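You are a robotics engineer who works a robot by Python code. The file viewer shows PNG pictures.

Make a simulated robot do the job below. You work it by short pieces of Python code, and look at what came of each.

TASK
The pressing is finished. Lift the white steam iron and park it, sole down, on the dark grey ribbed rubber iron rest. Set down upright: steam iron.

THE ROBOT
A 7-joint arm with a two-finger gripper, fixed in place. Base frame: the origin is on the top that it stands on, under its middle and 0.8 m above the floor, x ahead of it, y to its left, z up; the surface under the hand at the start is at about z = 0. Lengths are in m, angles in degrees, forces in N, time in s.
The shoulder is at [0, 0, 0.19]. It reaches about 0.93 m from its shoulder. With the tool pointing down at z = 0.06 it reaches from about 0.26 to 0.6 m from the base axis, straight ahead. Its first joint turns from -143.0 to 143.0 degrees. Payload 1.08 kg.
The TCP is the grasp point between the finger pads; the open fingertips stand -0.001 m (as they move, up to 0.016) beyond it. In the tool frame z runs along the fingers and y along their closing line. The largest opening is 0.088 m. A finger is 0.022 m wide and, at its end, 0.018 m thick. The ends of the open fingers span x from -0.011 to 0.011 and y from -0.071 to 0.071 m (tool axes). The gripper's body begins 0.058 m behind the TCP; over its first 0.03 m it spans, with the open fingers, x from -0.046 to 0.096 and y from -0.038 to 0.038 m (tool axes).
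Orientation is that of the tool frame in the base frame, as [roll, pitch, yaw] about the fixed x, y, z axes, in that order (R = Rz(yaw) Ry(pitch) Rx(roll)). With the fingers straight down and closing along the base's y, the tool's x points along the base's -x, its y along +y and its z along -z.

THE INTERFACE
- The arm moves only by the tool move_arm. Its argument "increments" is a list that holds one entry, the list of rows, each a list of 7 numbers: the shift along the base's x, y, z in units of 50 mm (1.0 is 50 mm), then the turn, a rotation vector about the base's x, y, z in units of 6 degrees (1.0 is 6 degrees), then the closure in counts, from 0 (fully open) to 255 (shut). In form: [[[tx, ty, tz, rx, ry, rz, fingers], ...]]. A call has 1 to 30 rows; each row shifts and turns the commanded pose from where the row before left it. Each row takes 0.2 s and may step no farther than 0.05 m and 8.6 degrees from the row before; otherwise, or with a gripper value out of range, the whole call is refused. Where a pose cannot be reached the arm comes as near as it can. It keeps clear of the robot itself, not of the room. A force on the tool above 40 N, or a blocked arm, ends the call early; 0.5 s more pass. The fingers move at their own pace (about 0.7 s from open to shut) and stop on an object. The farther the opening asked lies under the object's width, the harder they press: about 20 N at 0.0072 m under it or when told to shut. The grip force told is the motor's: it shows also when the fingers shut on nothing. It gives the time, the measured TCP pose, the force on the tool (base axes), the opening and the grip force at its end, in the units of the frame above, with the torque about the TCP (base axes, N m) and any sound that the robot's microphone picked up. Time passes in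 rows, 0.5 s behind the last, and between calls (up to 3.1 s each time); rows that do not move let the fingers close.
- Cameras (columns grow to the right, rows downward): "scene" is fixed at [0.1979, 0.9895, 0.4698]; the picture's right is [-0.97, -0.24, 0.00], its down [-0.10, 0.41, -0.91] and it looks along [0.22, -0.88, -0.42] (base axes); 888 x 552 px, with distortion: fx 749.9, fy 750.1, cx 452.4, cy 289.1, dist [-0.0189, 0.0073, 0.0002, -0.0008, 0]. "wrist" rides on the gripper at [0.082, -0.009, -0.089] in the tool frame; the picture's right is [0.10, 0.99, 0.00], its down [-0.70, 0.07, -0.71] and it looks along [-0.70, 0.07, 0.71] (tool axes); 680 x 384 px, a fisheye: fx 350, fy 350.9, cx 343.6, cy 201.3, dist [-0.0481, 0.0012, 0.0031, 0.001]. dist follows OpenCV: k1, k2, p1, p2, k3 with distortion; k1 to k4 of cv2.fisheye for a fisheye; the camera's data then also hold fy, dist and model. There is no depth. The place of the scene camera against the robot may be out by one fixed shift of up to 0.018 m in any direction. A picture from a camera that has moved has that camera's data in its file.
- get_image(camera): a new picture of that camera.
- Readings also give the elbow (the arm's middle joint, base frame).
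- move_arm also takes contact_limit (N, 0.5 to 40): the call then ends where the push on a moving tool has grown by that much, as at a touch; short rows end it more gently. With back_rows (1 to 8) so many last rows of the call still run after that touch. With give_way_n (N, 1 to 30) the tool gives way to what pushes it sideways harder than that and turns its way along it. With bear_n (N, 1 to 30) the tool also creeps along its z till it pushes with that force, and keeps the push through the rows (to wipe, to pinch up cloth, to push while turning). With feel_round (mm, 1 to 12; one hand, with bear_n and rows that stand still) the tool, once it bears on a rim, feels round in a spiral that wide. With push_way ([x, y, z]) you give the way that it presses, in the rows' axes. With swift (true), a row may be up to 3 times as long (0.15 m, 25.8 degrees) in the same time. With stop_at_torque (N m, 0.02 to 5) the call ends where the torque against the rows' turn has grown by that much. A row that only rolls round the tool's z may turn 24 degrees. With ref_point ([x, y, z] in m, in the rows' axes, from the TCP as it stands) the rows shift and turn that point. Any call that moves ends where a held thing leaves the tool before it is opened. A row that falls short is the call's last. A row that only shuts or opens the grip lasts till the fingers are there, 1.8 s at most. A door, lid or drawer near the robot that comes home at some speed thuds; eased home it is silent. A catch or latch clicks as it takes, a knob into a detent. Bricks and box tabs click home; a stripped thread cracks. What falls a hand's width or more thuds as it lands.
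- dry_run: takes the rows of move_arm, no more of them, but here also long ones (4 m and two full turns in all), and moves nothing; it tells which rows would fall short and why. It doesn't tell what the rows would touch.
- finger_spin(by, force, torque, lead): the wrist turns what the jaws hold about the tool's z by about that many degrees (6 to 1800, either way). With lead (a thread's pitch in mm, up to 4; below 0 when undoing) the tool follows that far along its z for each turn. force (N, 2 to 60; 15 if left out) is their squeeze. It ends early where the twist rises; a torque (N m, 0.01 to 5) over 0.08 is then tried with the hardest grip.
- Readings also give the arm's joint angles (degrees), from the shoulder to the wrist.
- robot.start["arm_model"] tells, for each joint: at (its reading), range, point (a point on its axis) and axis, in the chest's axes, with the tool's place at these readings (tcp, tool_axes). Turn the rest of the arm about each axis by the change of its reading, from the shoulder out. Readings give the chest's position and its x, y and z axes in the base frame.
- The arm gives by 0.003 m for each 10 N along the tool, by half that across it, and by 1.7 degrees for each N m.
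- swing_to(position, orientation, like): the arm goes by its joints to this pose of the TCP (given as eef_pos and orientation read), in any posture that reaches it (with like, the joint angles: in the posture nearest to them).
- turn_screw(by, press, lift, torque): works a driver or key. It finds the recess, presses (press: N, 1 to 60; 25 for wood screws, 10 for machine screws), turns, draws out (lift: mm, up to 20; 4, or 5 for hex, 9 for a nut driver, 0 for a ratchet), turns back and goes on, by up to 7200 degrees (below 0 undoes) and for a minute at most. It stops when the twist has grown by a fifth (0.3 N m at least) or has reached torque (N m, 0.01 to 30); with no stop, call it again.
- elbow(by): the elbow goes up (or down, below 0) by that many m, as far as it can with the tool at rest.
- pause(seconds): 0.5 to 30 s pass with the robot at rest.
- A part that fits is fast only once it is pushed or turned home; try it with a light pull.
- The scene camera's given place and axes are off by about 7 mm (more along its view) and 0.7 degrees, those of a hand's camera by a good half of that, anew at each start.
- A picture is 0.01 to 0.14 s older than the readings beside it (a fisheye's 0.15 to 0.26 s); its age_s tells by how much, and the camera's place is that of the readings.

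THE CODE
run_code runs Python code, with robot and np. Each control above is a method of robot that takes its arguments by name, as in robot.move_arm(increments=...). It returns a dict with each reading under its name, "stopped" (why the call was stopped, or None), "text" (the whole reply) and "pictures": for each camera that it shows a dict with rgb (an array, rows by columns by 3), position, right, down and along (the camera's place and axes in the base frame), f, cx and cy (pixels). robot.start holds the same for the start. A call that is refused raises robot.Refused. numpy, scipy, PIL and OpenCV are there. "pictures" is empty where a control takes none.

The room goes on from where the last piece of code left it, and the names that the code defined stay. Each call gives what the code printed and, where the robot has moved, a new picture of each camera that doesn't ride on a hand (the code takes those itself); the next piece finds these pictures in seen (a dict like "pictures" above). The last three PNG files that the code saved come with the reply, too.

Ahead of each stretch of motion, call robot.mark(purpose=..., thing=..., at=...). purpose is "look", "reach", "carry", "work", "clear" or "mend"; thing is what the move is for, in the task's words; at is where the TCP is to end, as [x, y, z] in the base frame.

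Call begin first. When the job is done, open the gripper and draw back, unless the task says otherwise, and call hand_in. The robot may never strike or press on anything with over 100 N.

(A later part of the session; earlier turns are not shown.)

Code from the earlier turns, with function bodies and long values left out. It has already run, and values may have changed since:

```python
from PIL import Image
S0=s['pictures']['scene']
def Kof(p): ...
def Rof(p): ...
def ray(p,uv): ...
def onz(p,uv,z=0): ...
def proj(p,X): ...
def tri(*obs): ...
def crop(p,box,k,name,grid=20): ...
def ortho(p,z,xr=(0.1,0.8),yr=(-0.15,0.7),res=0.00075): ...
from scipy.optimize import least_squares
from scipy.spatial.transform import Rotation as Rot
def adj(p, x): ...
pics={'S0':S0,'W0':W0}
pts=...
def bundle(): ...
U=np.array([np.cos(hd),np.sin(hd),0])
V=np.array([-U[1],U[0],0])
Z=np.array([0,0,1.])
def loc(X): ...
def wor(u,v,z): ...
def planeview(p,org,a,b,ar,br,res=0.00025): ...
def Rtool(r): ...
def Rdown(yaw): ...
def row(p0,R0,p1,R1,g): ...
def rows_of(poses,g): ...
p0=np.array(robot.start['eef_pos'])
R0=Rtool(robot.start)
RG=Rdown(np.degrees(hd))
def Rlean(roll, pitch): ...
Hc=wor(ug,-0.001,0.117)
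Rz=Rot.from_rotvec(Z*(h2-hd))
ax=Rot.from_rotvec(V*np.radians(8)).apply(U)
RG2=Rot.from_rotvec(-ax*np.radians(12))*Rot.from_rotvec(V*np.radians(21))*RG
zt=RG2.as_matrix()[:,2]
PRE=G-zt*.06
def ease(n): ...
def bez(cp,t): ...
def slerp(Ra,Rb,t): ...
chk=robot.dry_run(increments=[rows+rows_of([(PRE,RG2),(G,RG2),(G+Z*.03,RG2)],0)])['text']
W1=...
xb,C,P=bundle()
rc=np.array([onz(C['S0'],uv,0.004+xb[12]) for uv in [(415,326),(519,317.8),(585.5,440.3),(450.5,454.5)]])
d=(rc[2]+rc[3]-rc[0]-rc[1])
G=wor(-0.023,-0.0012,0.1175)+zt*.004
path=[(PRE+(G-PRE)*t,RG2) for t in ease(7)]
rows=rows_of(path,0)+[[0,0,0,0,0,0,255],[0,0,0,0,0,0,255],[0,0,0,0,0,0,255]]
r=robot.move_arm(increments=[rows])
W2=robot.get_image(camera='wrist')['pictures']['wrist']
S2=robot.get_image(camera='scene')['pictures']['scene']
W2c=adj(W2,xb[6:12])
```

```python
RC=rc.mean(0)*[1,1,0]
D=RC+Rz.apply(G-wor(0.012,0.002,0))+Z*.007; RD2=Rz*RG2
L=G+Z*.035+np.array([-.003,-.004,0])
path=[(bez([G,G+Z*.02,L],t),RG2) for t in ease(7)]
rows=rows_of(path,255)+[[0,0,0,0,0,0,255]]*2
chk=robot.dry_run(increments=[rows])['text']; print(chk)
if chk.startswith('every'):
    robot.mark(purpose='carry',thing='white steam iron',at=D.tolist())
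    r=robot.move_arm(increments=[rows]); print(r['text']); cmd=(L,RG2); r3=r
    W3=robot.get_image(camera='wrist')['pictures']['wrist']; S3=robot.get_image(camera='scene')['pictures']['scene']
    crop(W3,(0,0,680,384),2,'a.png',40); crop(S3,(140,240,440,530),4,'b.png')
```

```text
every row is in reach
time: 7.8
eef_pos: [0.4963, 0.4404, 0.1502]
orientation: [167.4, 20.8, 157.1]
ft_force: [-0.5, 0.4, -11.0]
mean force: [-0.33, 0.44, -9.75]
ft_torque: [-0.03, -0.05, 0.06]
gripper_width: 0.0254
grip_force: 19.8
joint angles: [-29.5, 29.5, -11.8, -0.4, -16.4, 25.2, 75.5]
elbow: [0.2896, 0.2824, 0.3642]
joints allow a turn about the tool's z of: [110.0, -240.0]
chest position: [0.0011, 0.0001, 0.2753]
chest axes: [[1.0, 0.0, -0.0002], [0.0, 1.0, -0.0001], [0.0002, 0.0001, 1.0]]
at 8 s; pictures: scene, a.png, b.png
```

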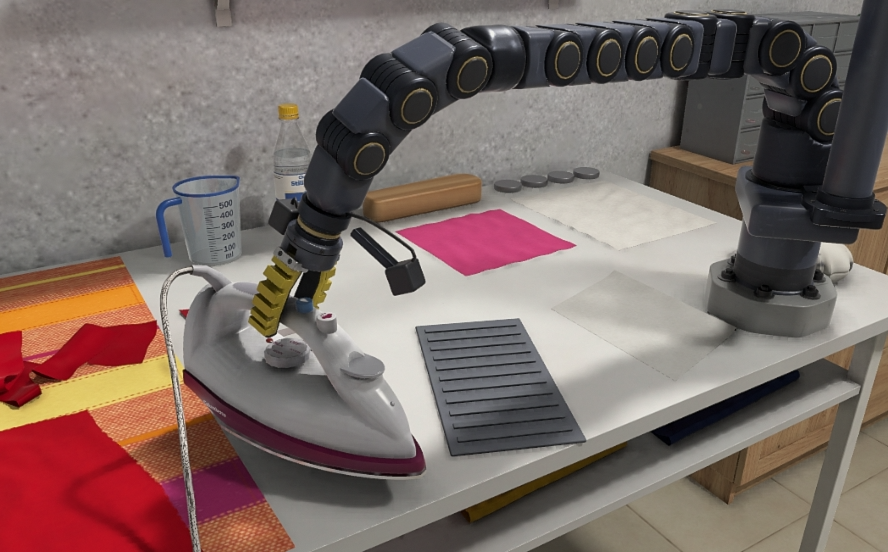

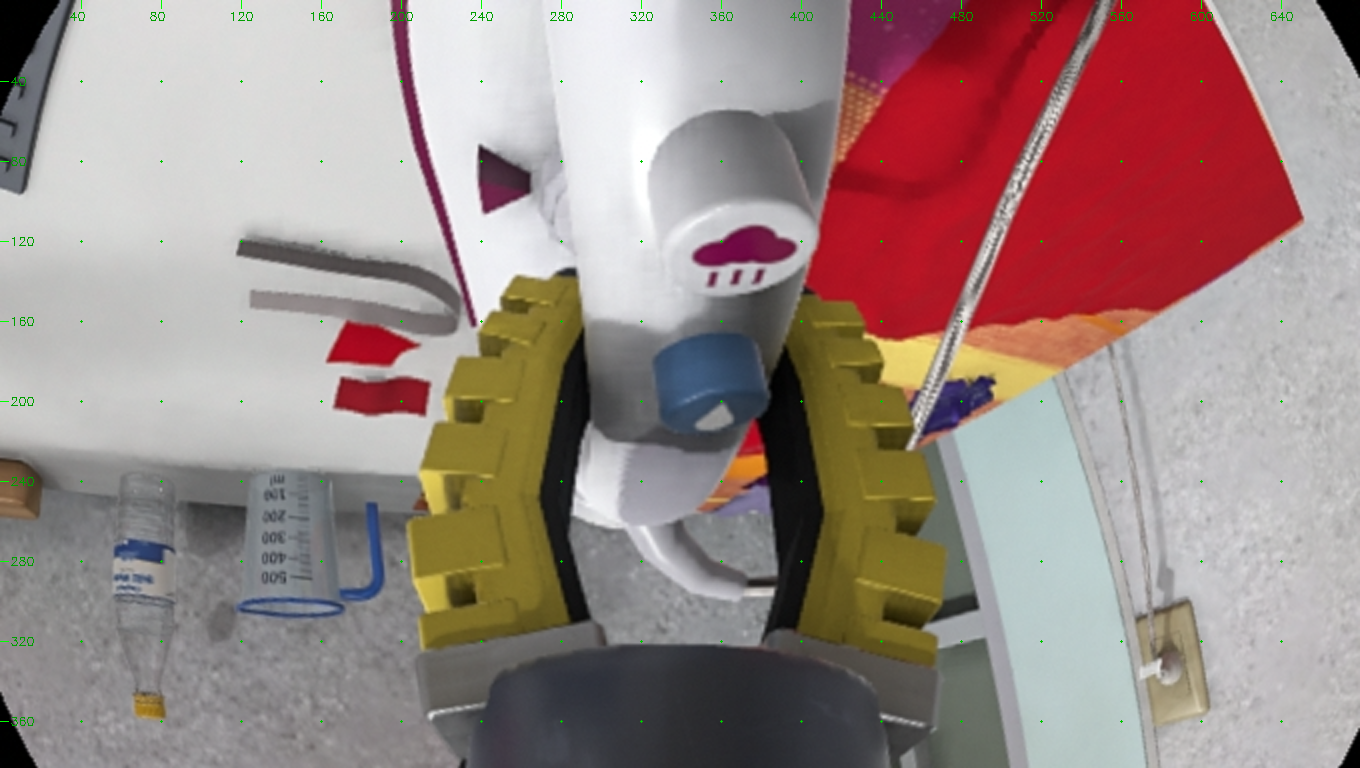

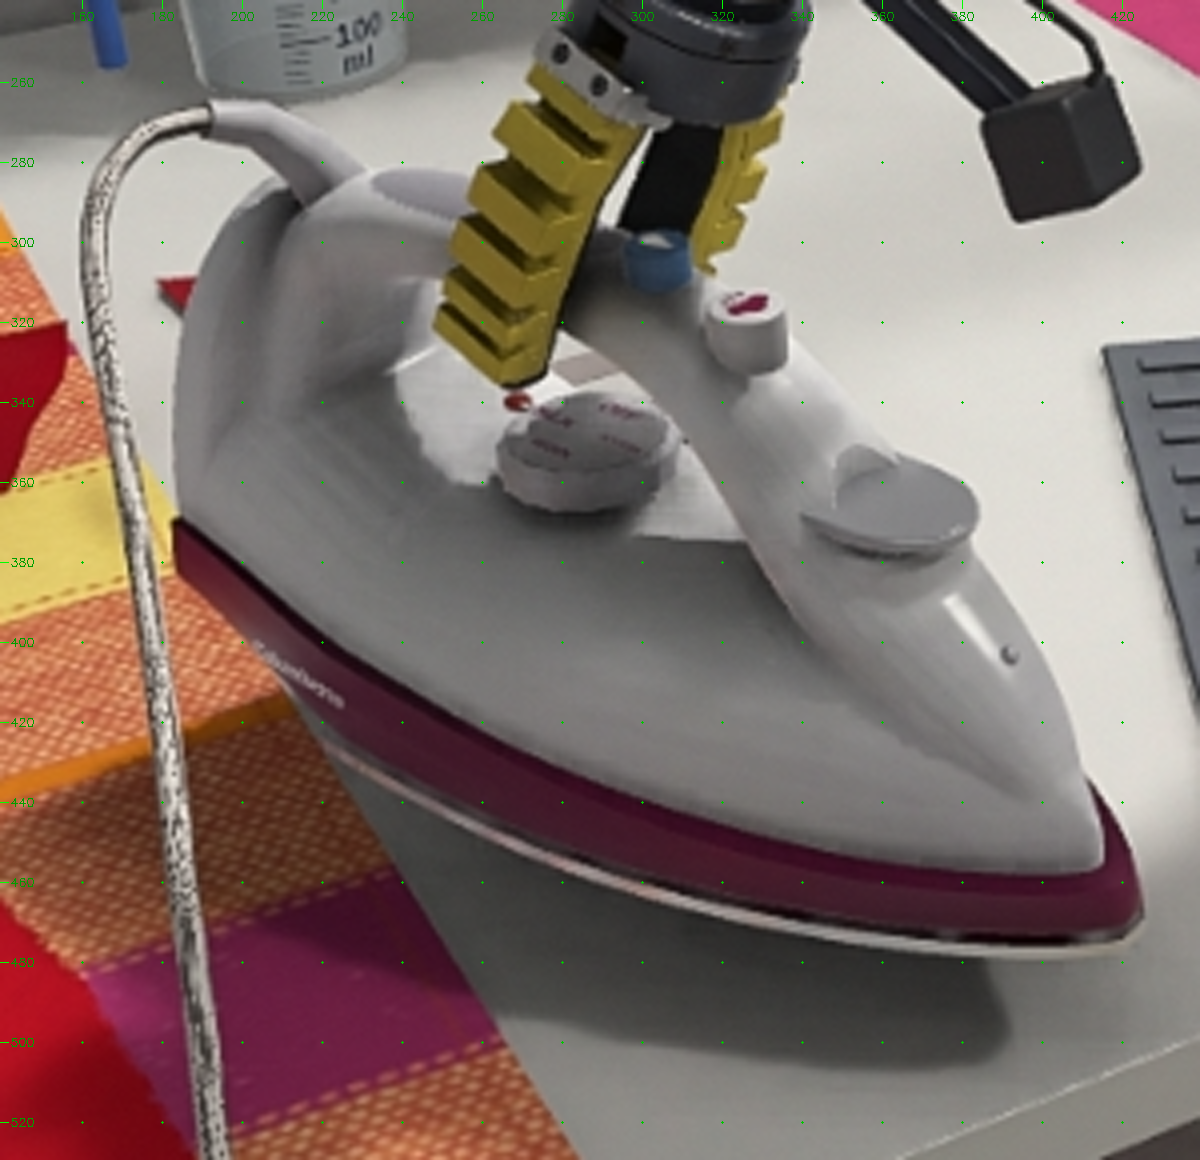

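```python
A=D+Z*.018
path=[(bez([L,L+(A-L)*.25+Z*.03,A+Z*.045,A],t),slerp(RG2,RD2,min(1,t/.9))) for t in ease(18)]
rows=rows_of(path,255)
print(np.round([np.linalg.norm(x[:3])*50 for x in rows],1))
chk=robot.dry_run(increments=[rows])['text']; print(chk)
if chk.startswith('every'):
    robot.mark(purpose='carry',thing='white steam iron',at=D.tolist())
    r=robot.move_arm(increments=[rows]); print(r['text']); cmd=(A,RD2); r4=r; print(A)
    W4=robot.get_image(camera='wrist')['pictures']['wrist']; S4=robot.get_image(camera='scene')['pictures']['scene']
    crop(W4,(0,0,680,384),2,'a.png',40); crop(S4,(360,180,640,470),4,'b.png')
```

```text
[ 1.6  4.9  8.6 12.9 17.5 22.1 25.9 28.4 29.  27.6 24.4 19.9 15.  10.6
  7.2  4.8  2.9  1. ]
every row is in reach
time: 11.6
eef_pos: [0.3513, 0.2347, 0.1402]
orientation: [167.5, 20.8, 111.3]
ft_force: [-0.6, -0.8, -10.4]
ft_torque: [-0.05, -0.04, 0.01]
gripper_width: 0.0253
grip_force: 20.9
joint angles: [-33.9, 13.4, -18.2, 25.5, 5.2, 11.5, 120.8]
elbow: [0.1759, 0.248, 0.4796]
joints allow a turn about the tool's z of: [70.0, -330.0]
chest position: [0.0011, 0.0001, 0.2753]
chest axes: [[1.0, 0.0, -0.0001], [0.0, 1.0, -0.0001], [0.0001, 0.0001, 1.0]]
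[0.3526 0.2365 0.1389]
at 12 s; pictures: scene, a.png, b.png
```

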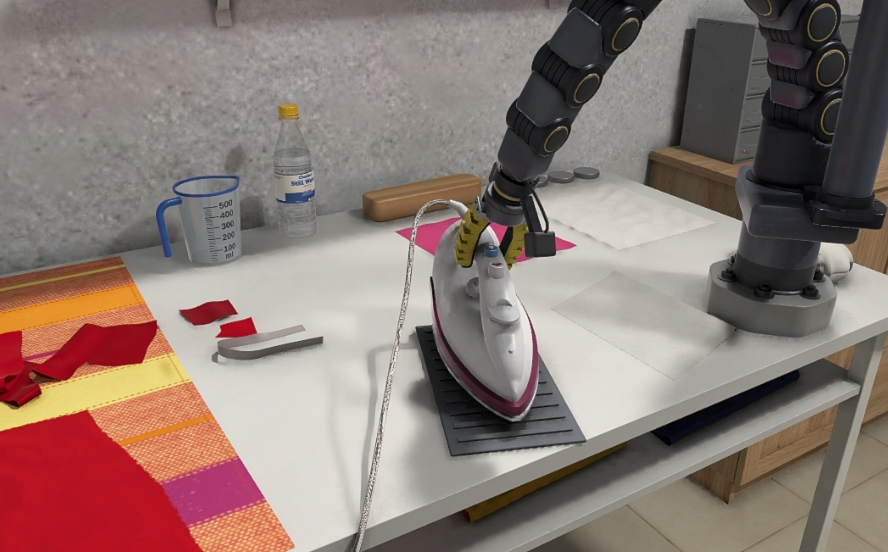

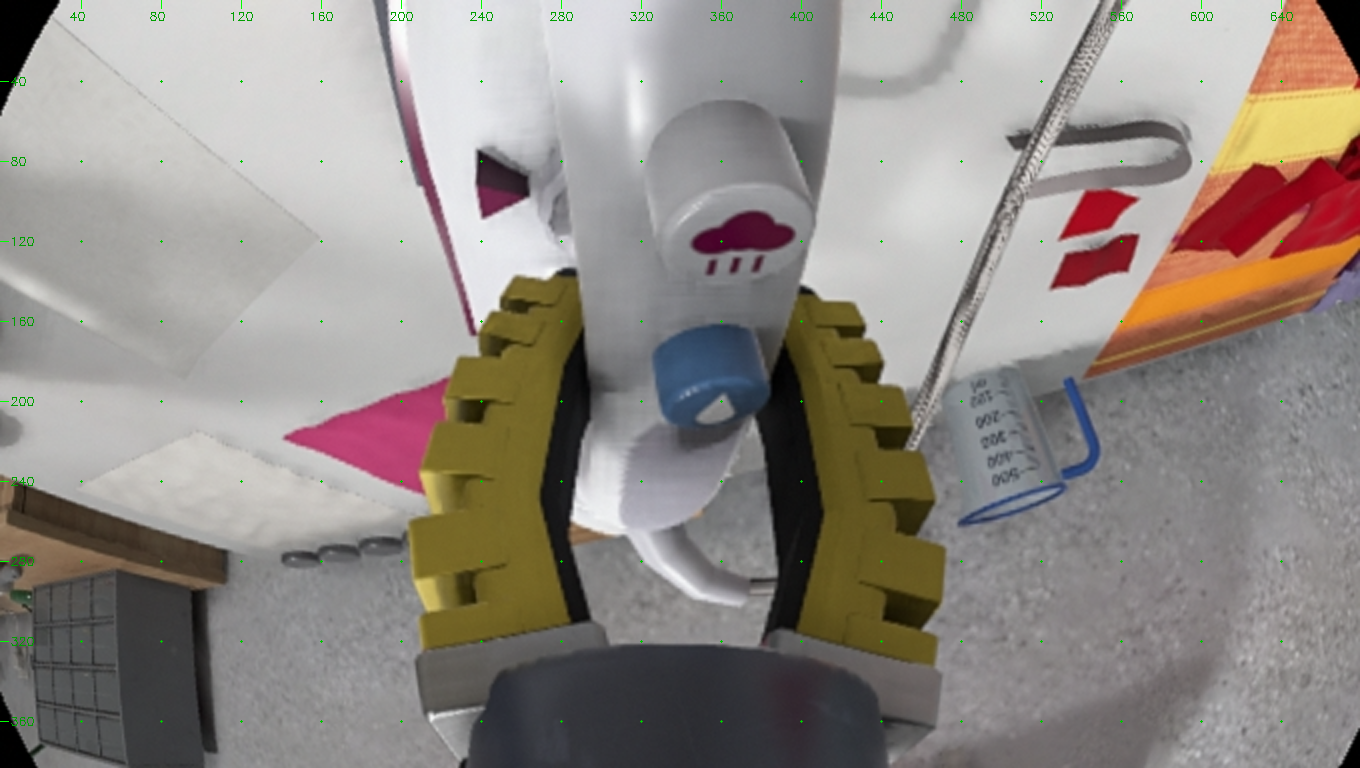

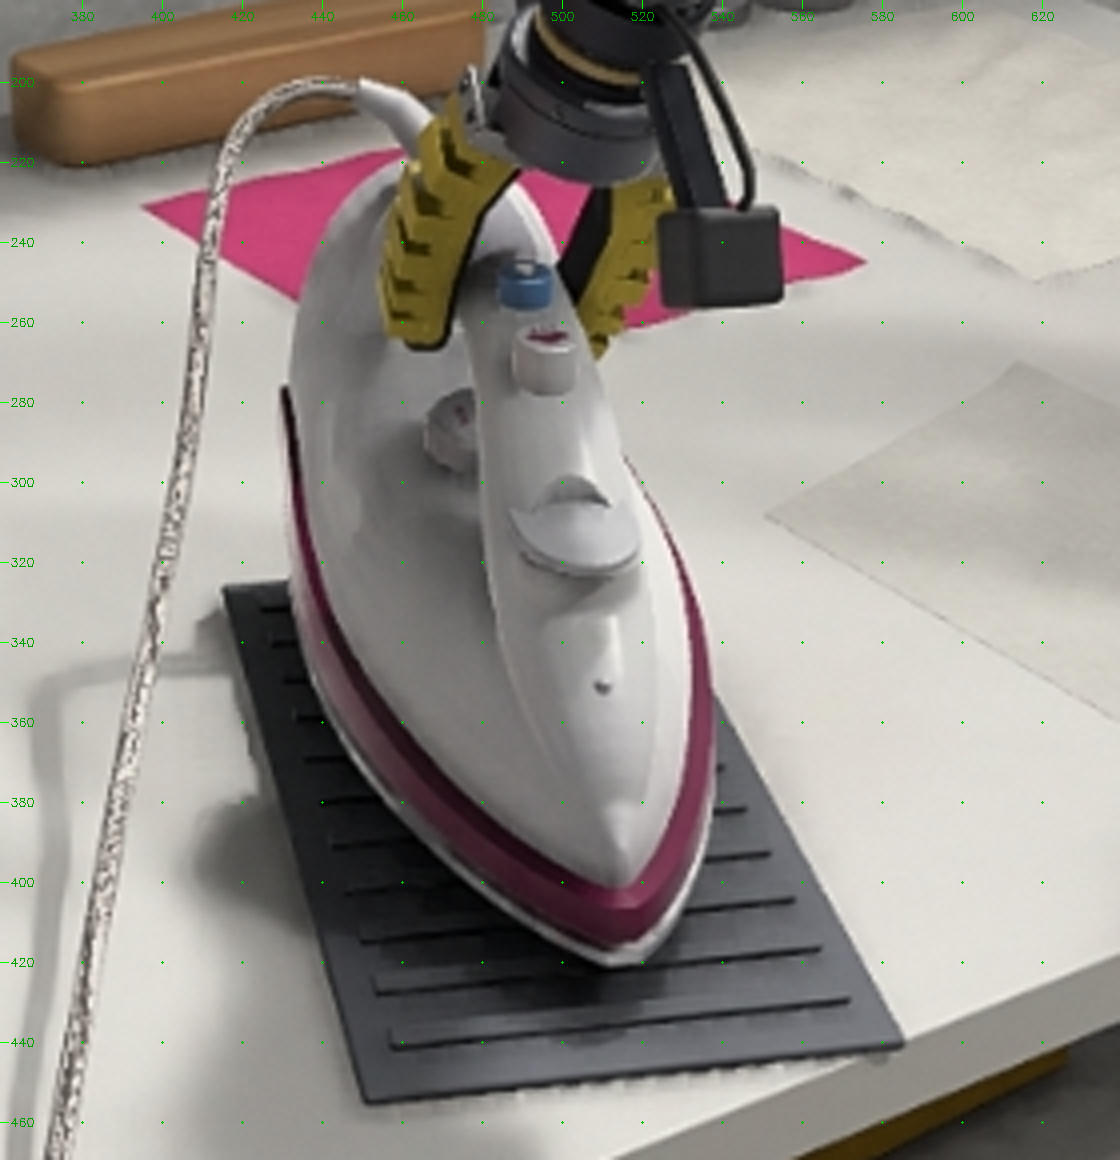

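```python
O2=wor(-0.0005,-0.0007,0)
M={n:np.array([(P[n]-O2)@U,(P[n]-O2)@V,P[n][2]-xb[12]]) for n in ['blue','red','lamp','noz','cord','off','silk']}
M['heelR']=np.array([(lambda X:[(X-O2)@U,(X-O2)@V,X[2]])(onz(C['S0'],(179.5,400.5),0.037))][0])
M['heelL']=np.array([(lambda X:[(X-O2)@U,(X-O2)@V,X[2]])(tri((C['W0'],(359,167)),(C['W1'],(258.5,117.5)))[0])][0])
print(M)
h2=np.radians(114.06); U2=np.array([np.cos(h2),np.sin(h2),0]); V2=np.cross(Z,U2)
def fitpose(obs):
    def res(x):
        R=Rot.from_euler('xyz',x[3:],degrees=True)
        return np.concatenate([(proj(c,R.apply(M[n])+x[:3])[0]-uv)/s for c,n,uv,s in obs])
    o=least_squares(res,np.r_[RC,0,0,114],x_scale=[.01]*3+[3]*3,loss='soft_l1'); x=o.x
    print('along',(x[:3]-RC)@U2,'across',(x[:3]-RC)@V2,'z',x[2],'rpy',x[3:],'res',o.fun.round(1)); return x
S4c=adj(S4,xb[:6]); W4c=adj(W4,xb[6:12])
xp=fitpose([(S4c,'blue',(490.7,246.3),.7),(S4c,'red',(496.2,263.5),.7),(S4c,'noz',(510,351),.7),(S4c,'heelR',(430.5,276),1.2),(S4c,'cord',(449.5,202.3),1.5),
 (W4c,'blue',(357.5,205),4),(W4c,'red',(371.5,117.5),4),(W4c,'heelL',(235.5,166.5),2),(W4c,'cord',(374,294),3)])
X=onz(W4c,(207.5,92),0.0036); print(X,rc[1])
```

```text
{'blue': array([-0.0002,  0.    ,  0.137 ]), 'red': array([ 0.0276, -0.0002,  0.1292]), 'lamp': array([-0.066 ,  0.0105,  0.0685]), 'noz': array([0.0983, 0.0002, 0.0647]), 'cord': array([-0.1179, -0.0274,  0.1475]), 'off': array([-0.0287,  0.0102,  0.0787]), 'silk': array([-0.039 , -0.0012,  0.079 ]), 'heelR': array([-0.1351, -0.0449,  0.037 ]), 'heelL': array([-0.1248,  0.0457,  0.044 ])}
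along -0.020665774474708982 across 0.002101118258512369 z 0.02159203709786598 rpy [  0.6996   1.7279 113.7126] res [ 0.5  0.4 -0.   0.6 -0.1 -0.6  2.4  1.1 -0.6 -0.8  0.1 -0.2  0.2  0.4
  2.   0.2 -0.3  1. ]
[0.3224 0.1162 0.0036] [0.3254 0.1162 0.0036]
at 12 s; pictures: none, as the robot has not moved
```

```python
RD3=Rot.from_rotvec(-V2*np.radians(1.7)-U2*np.radians(.4))*RD2
B=A+U2*.004-V2*.0005-Z*.011
path=[(A+(B-A)*t,slerp(RD2,RD3,t)) for t in np.linspace(0,1,5)]+[(B-Z*.0013*i,RD3) for i in range(1,11)]
robot.mark(purpose='carry',thing='white steam iron',at=(B-Z*.006).tolist())
r=robot.move_arm(increments=[rows_of(path,255)],contact_limit=8); print(r['text']); r5=r
W5=robot.get_image(camera='wrist')['pictures']['wrist']; S5=robot.get_image(camera='scene')['pictures']['scene']
crop(W5,(0,0,680,384),2,'a.png',40); crop(S5,(360,180,640,470),4,'b.png')
```

```text
time: 14.4
eef_pos: [0.3498, 0.2393, 0.123]
orientation: [167.2, 18.8, 111.2]
ft_force: [0.5, 0.0, -7.8]
ft_torque: [0.03, 0.01, 0.04]
gripper_width: 0.0257
grip_force: 20.2
joint angles: [-33.9, 14.1, -17.9, 25.7, 6.0, 10.2, 120.9]
elbow: [0.1796, 0.2503, 0.4678]
joints allow a turn about the tool's z of: [70.0, -330.0]
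chest position: [0.0011, 0.0001, 0.2753]
chest axes: [[1.0, 0.0, -0.0001], [0.0, 1.0, -0.0001], [0.0001, 0.0001, 1.0]]
stopped in row 11: the force on the tool changed by as much as was asked; the commanded pose now lies on the row's line, as far along as the tool got
at 14 s; pictures: scene, a.png, b.png
```

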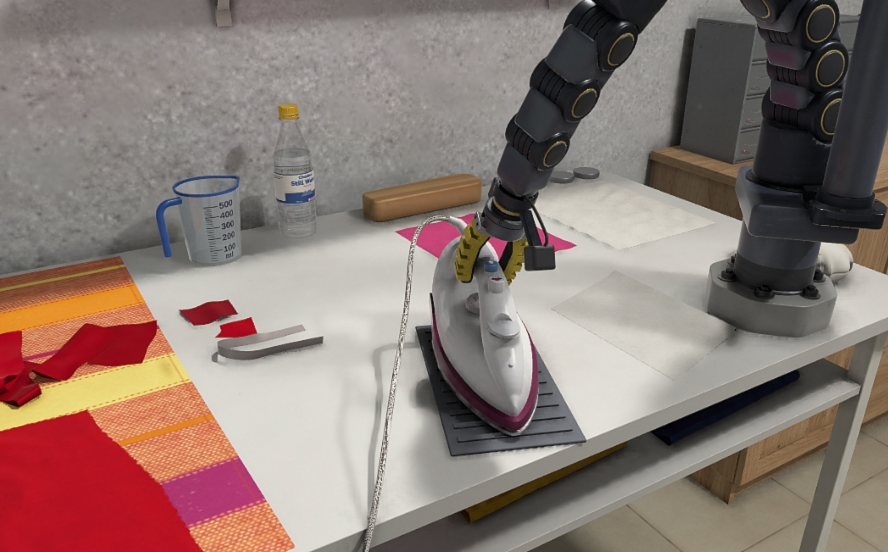

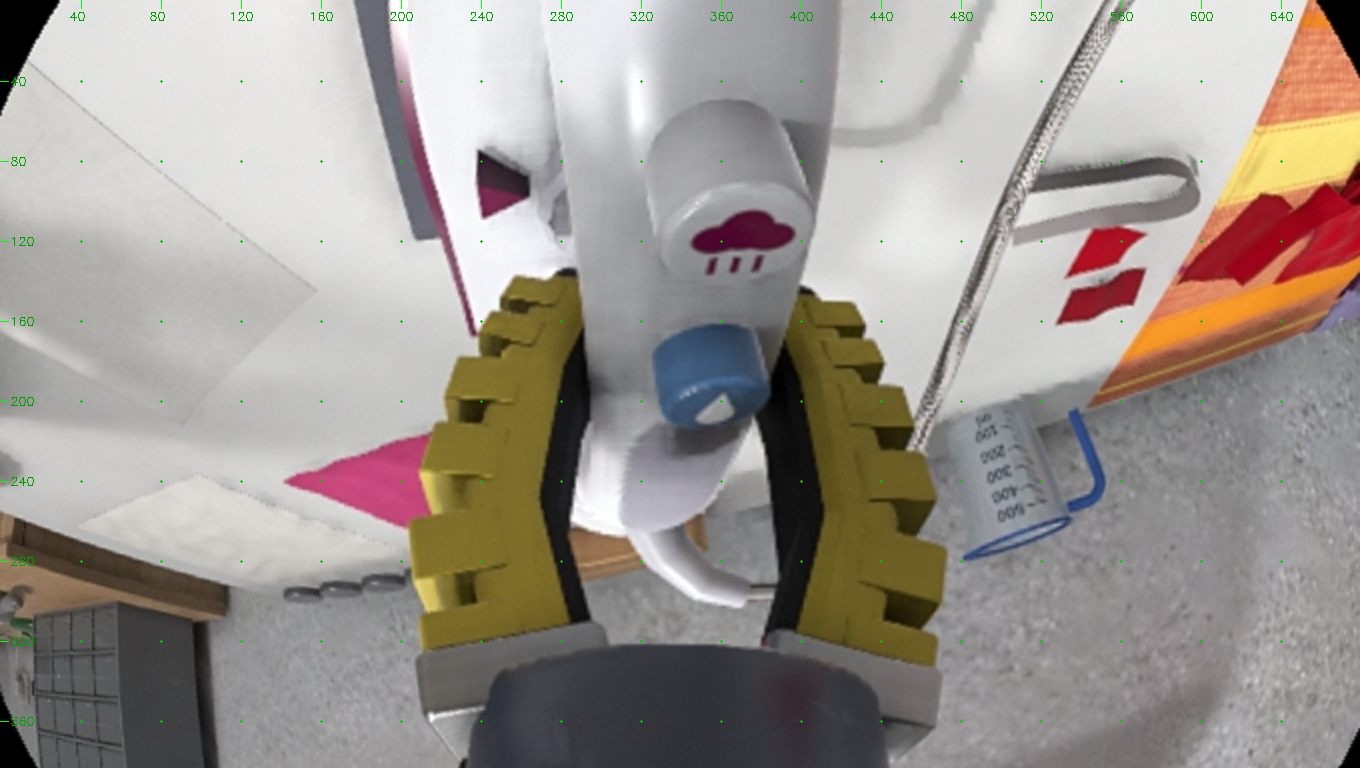

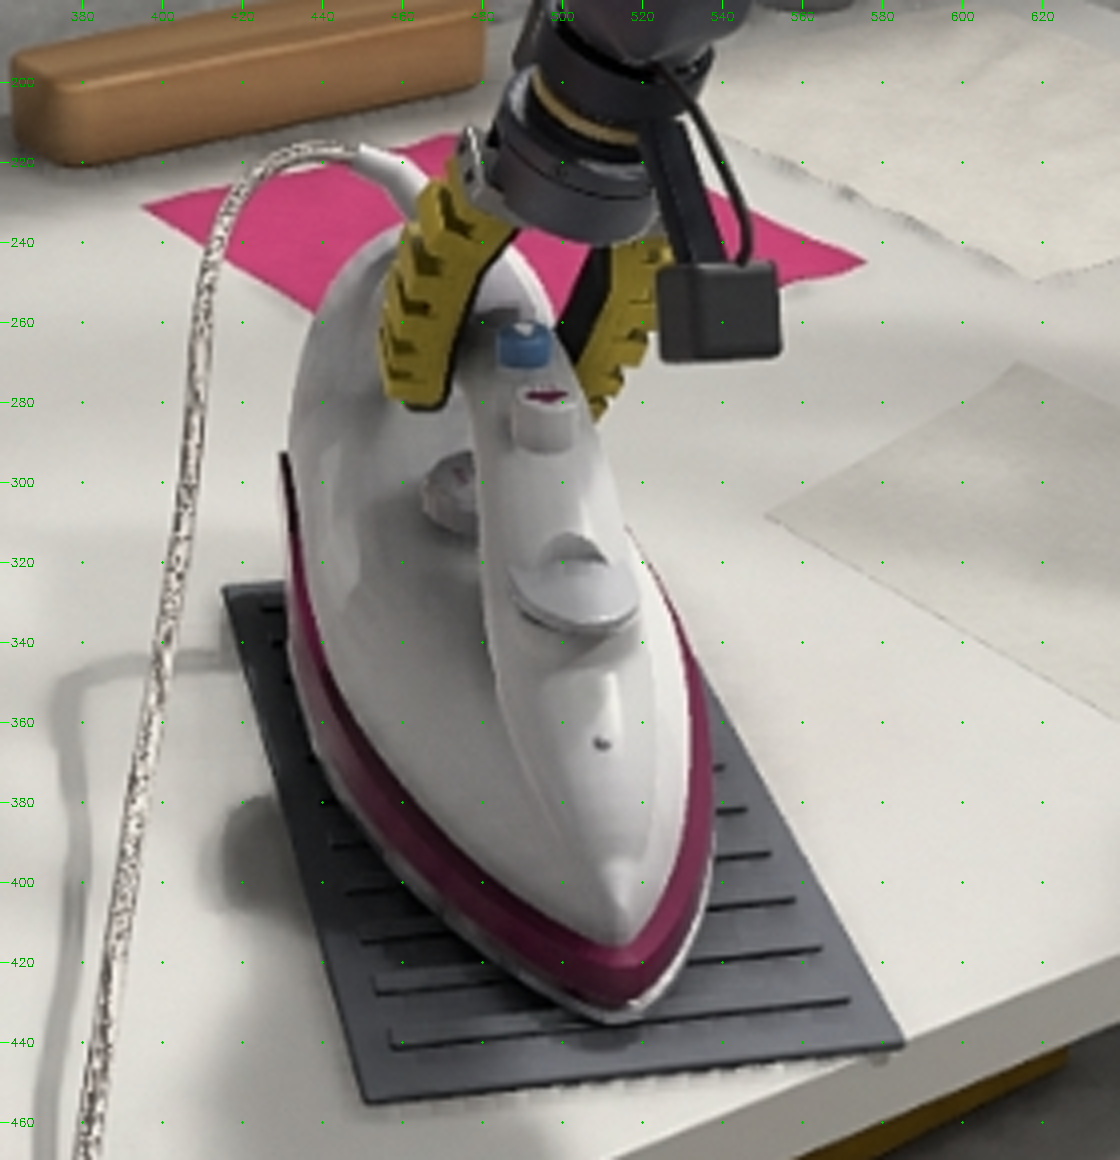

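```python
r=robot.move_arm(increments=[[[0,0,-.02,0,0,0,255]]*2+[[0,0,0,0,0,0,255]]*2]); print(r['text']); r6=r
p6=np.array(r['eef_pos']); z3=RD3.as_matrix()[:,2]
E=p6-z3*.06+Z*.07
pathE=[(bez([p6,p6-z3*.06,E],t),RD3) for t in ease(8)]
print(robot.dry_run(increments=[rows_of(pathE,0)])['text'],E)
```

```text
time: 15.2
eef_pos: [0.35, 0.2393, 0.1225]
orientation: [167.3, 18.8, 111.3]
ft_force: [-0.6, -3.0, -4.3]
mean force: [-1.34, -2.9, -4.56]
ft_torque: [0.02, 0.05, 0.0]
gripper_width: 0.0262
grip_force: 19.7
joint angles: [-33.9, 14.1, -17.9, 25.6, 6.0, 10.2, 120.9]
elbow: [0.18, 0.2513, 0.4698]
joints allow a turn about the tool's z of: [70.0, -330.0]
chest position: [0.0011, 0.0001, 0.2753]
chest axes: [[1.0, 0.0, -0.0001], [0.0, 1.0, 0.0], [0.0001, 0.0, 1.0]]
every row is in reach [0.3305 0.2522 0.2478]
at 15 s; pictures: scene
```

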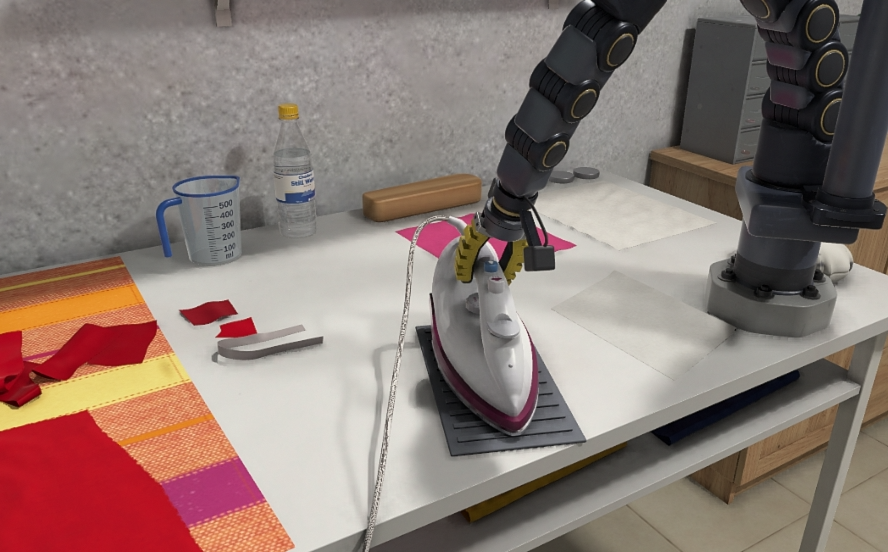

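```python
robot.mark(purpose='clear',thing='white steam iron',at=E.tolist())
rows=[[0,0,0,0,0,0,60]]+rows_of(pathE,[60,60,60,60,0,0,0,0])
r=robot.move_arm(increments=[rows]); print(r['text']); r7=r
W7=robot.get_image(camera='wrist')['pictures']['wrist']; S7=robot.get_image(camera='scene')['pictures']['scene']
crop(W7,(0,0,680,384),2,'a.png',40); crop(S7,(360,180,640,470),4,'b.png')
Image.fromarray(S7['rgb']//2+S0['rgb']//2).resize((1332,828)).save('c.png')
```

```text
time: 18.0
eef_pos: [0.3324, 0.2539, 0.2473]
orientation: [167.1, 18.9, 111.6]
ft_force: [-1.2, -1.3, 0.6]
ft_torque: [-0.02, 0.01, -0.01]
gripper_width: 0.0881
grip_force: 0.0
joint angles: [-36.8, 8.8, -15.6, 24.0, 6.4, 17.4, 114.9]
elbow: [0.1352, 0.2232, 0.5526]
joints allow a turn about the tool's z of: [70.0, -320.0]
chest position: [0.0011, 0.0001, 0.2753]
chest axes: [[1.0, 0.0, 0.0], [0.0, 1.0, 0.0], [0.0, 0.0, 1.0]]
at 18 s; pictures: scene, a.png, b.png, c.png
```

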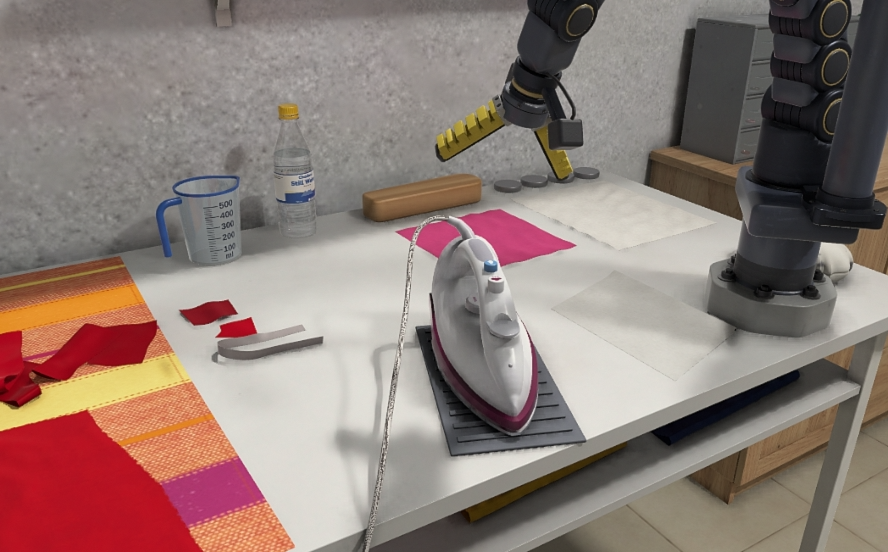

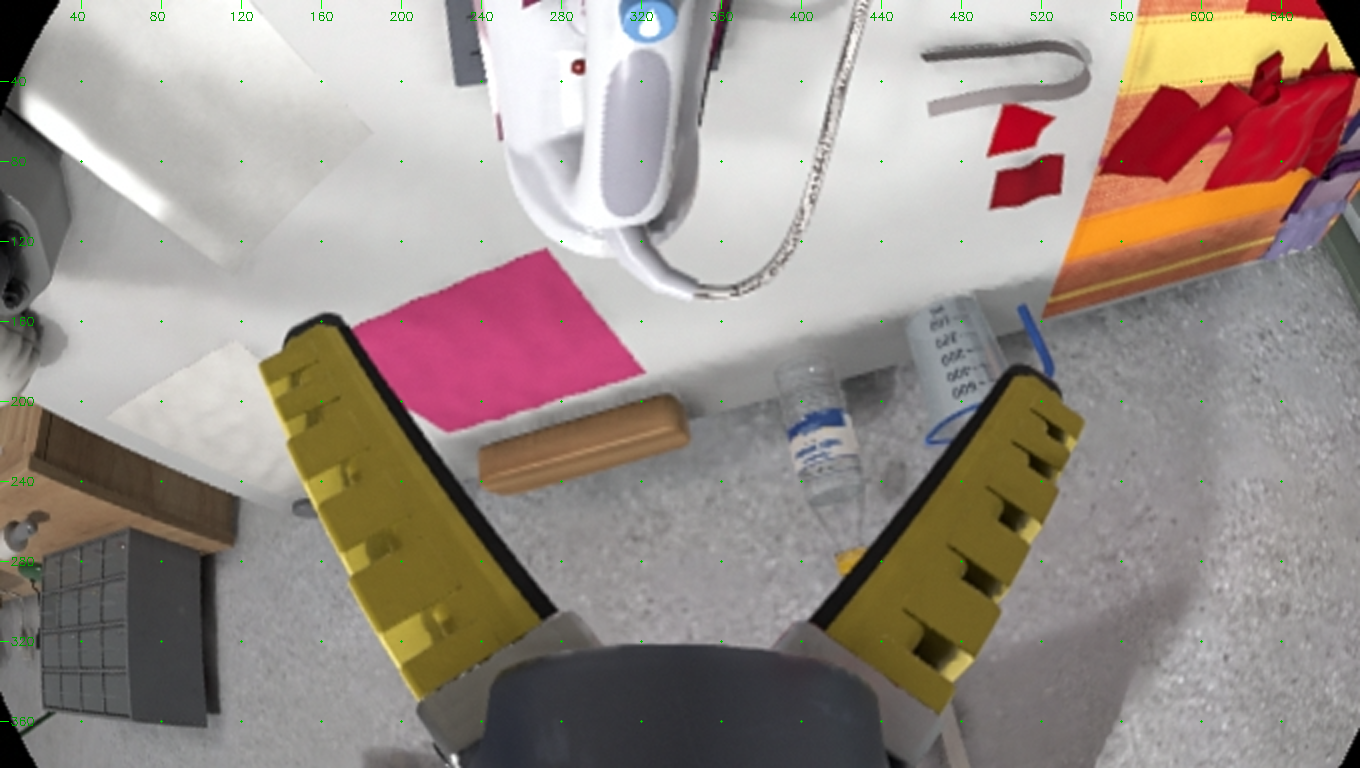

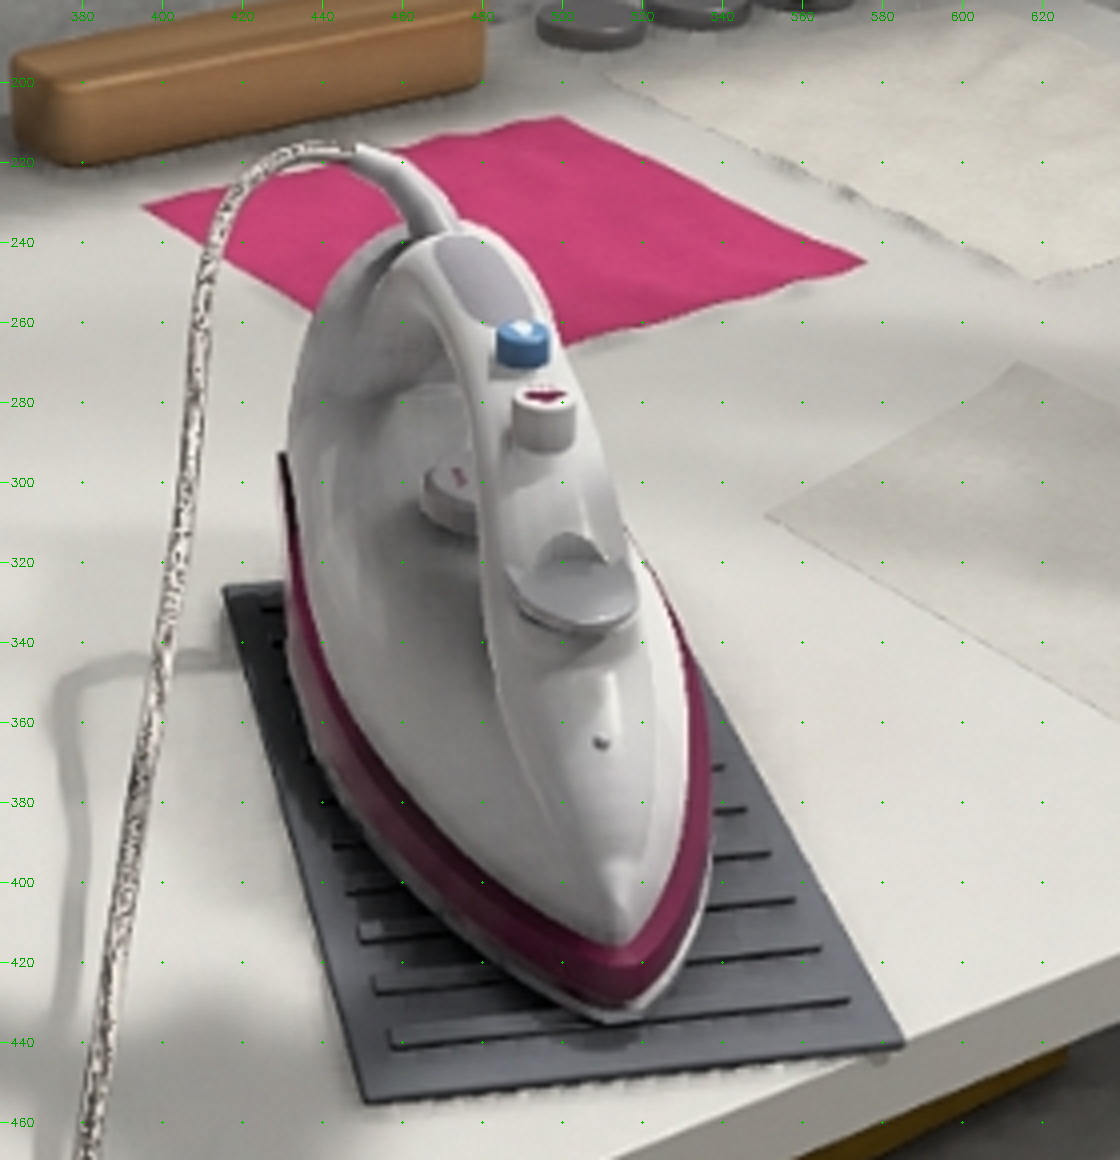

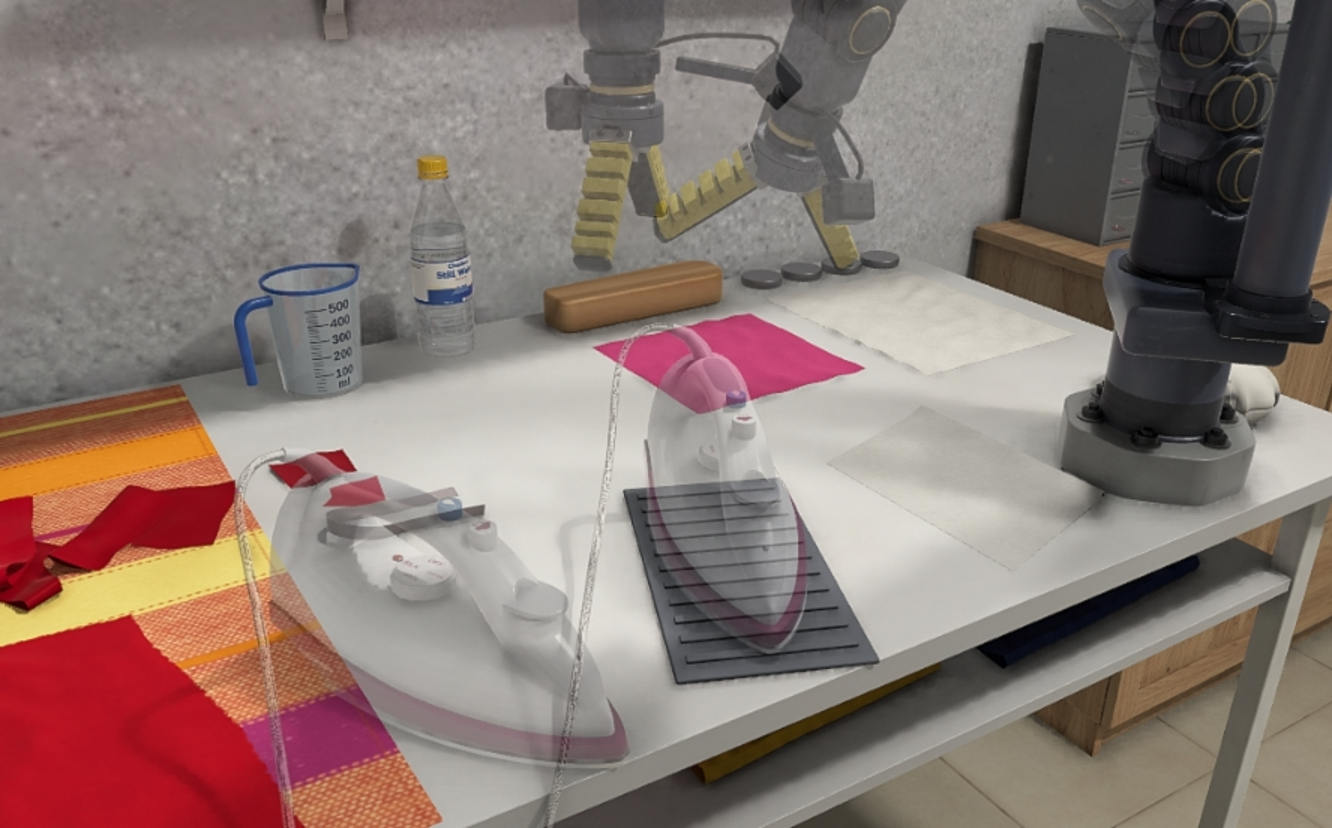

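Request:
hand_in()

```text
Handed in.
```

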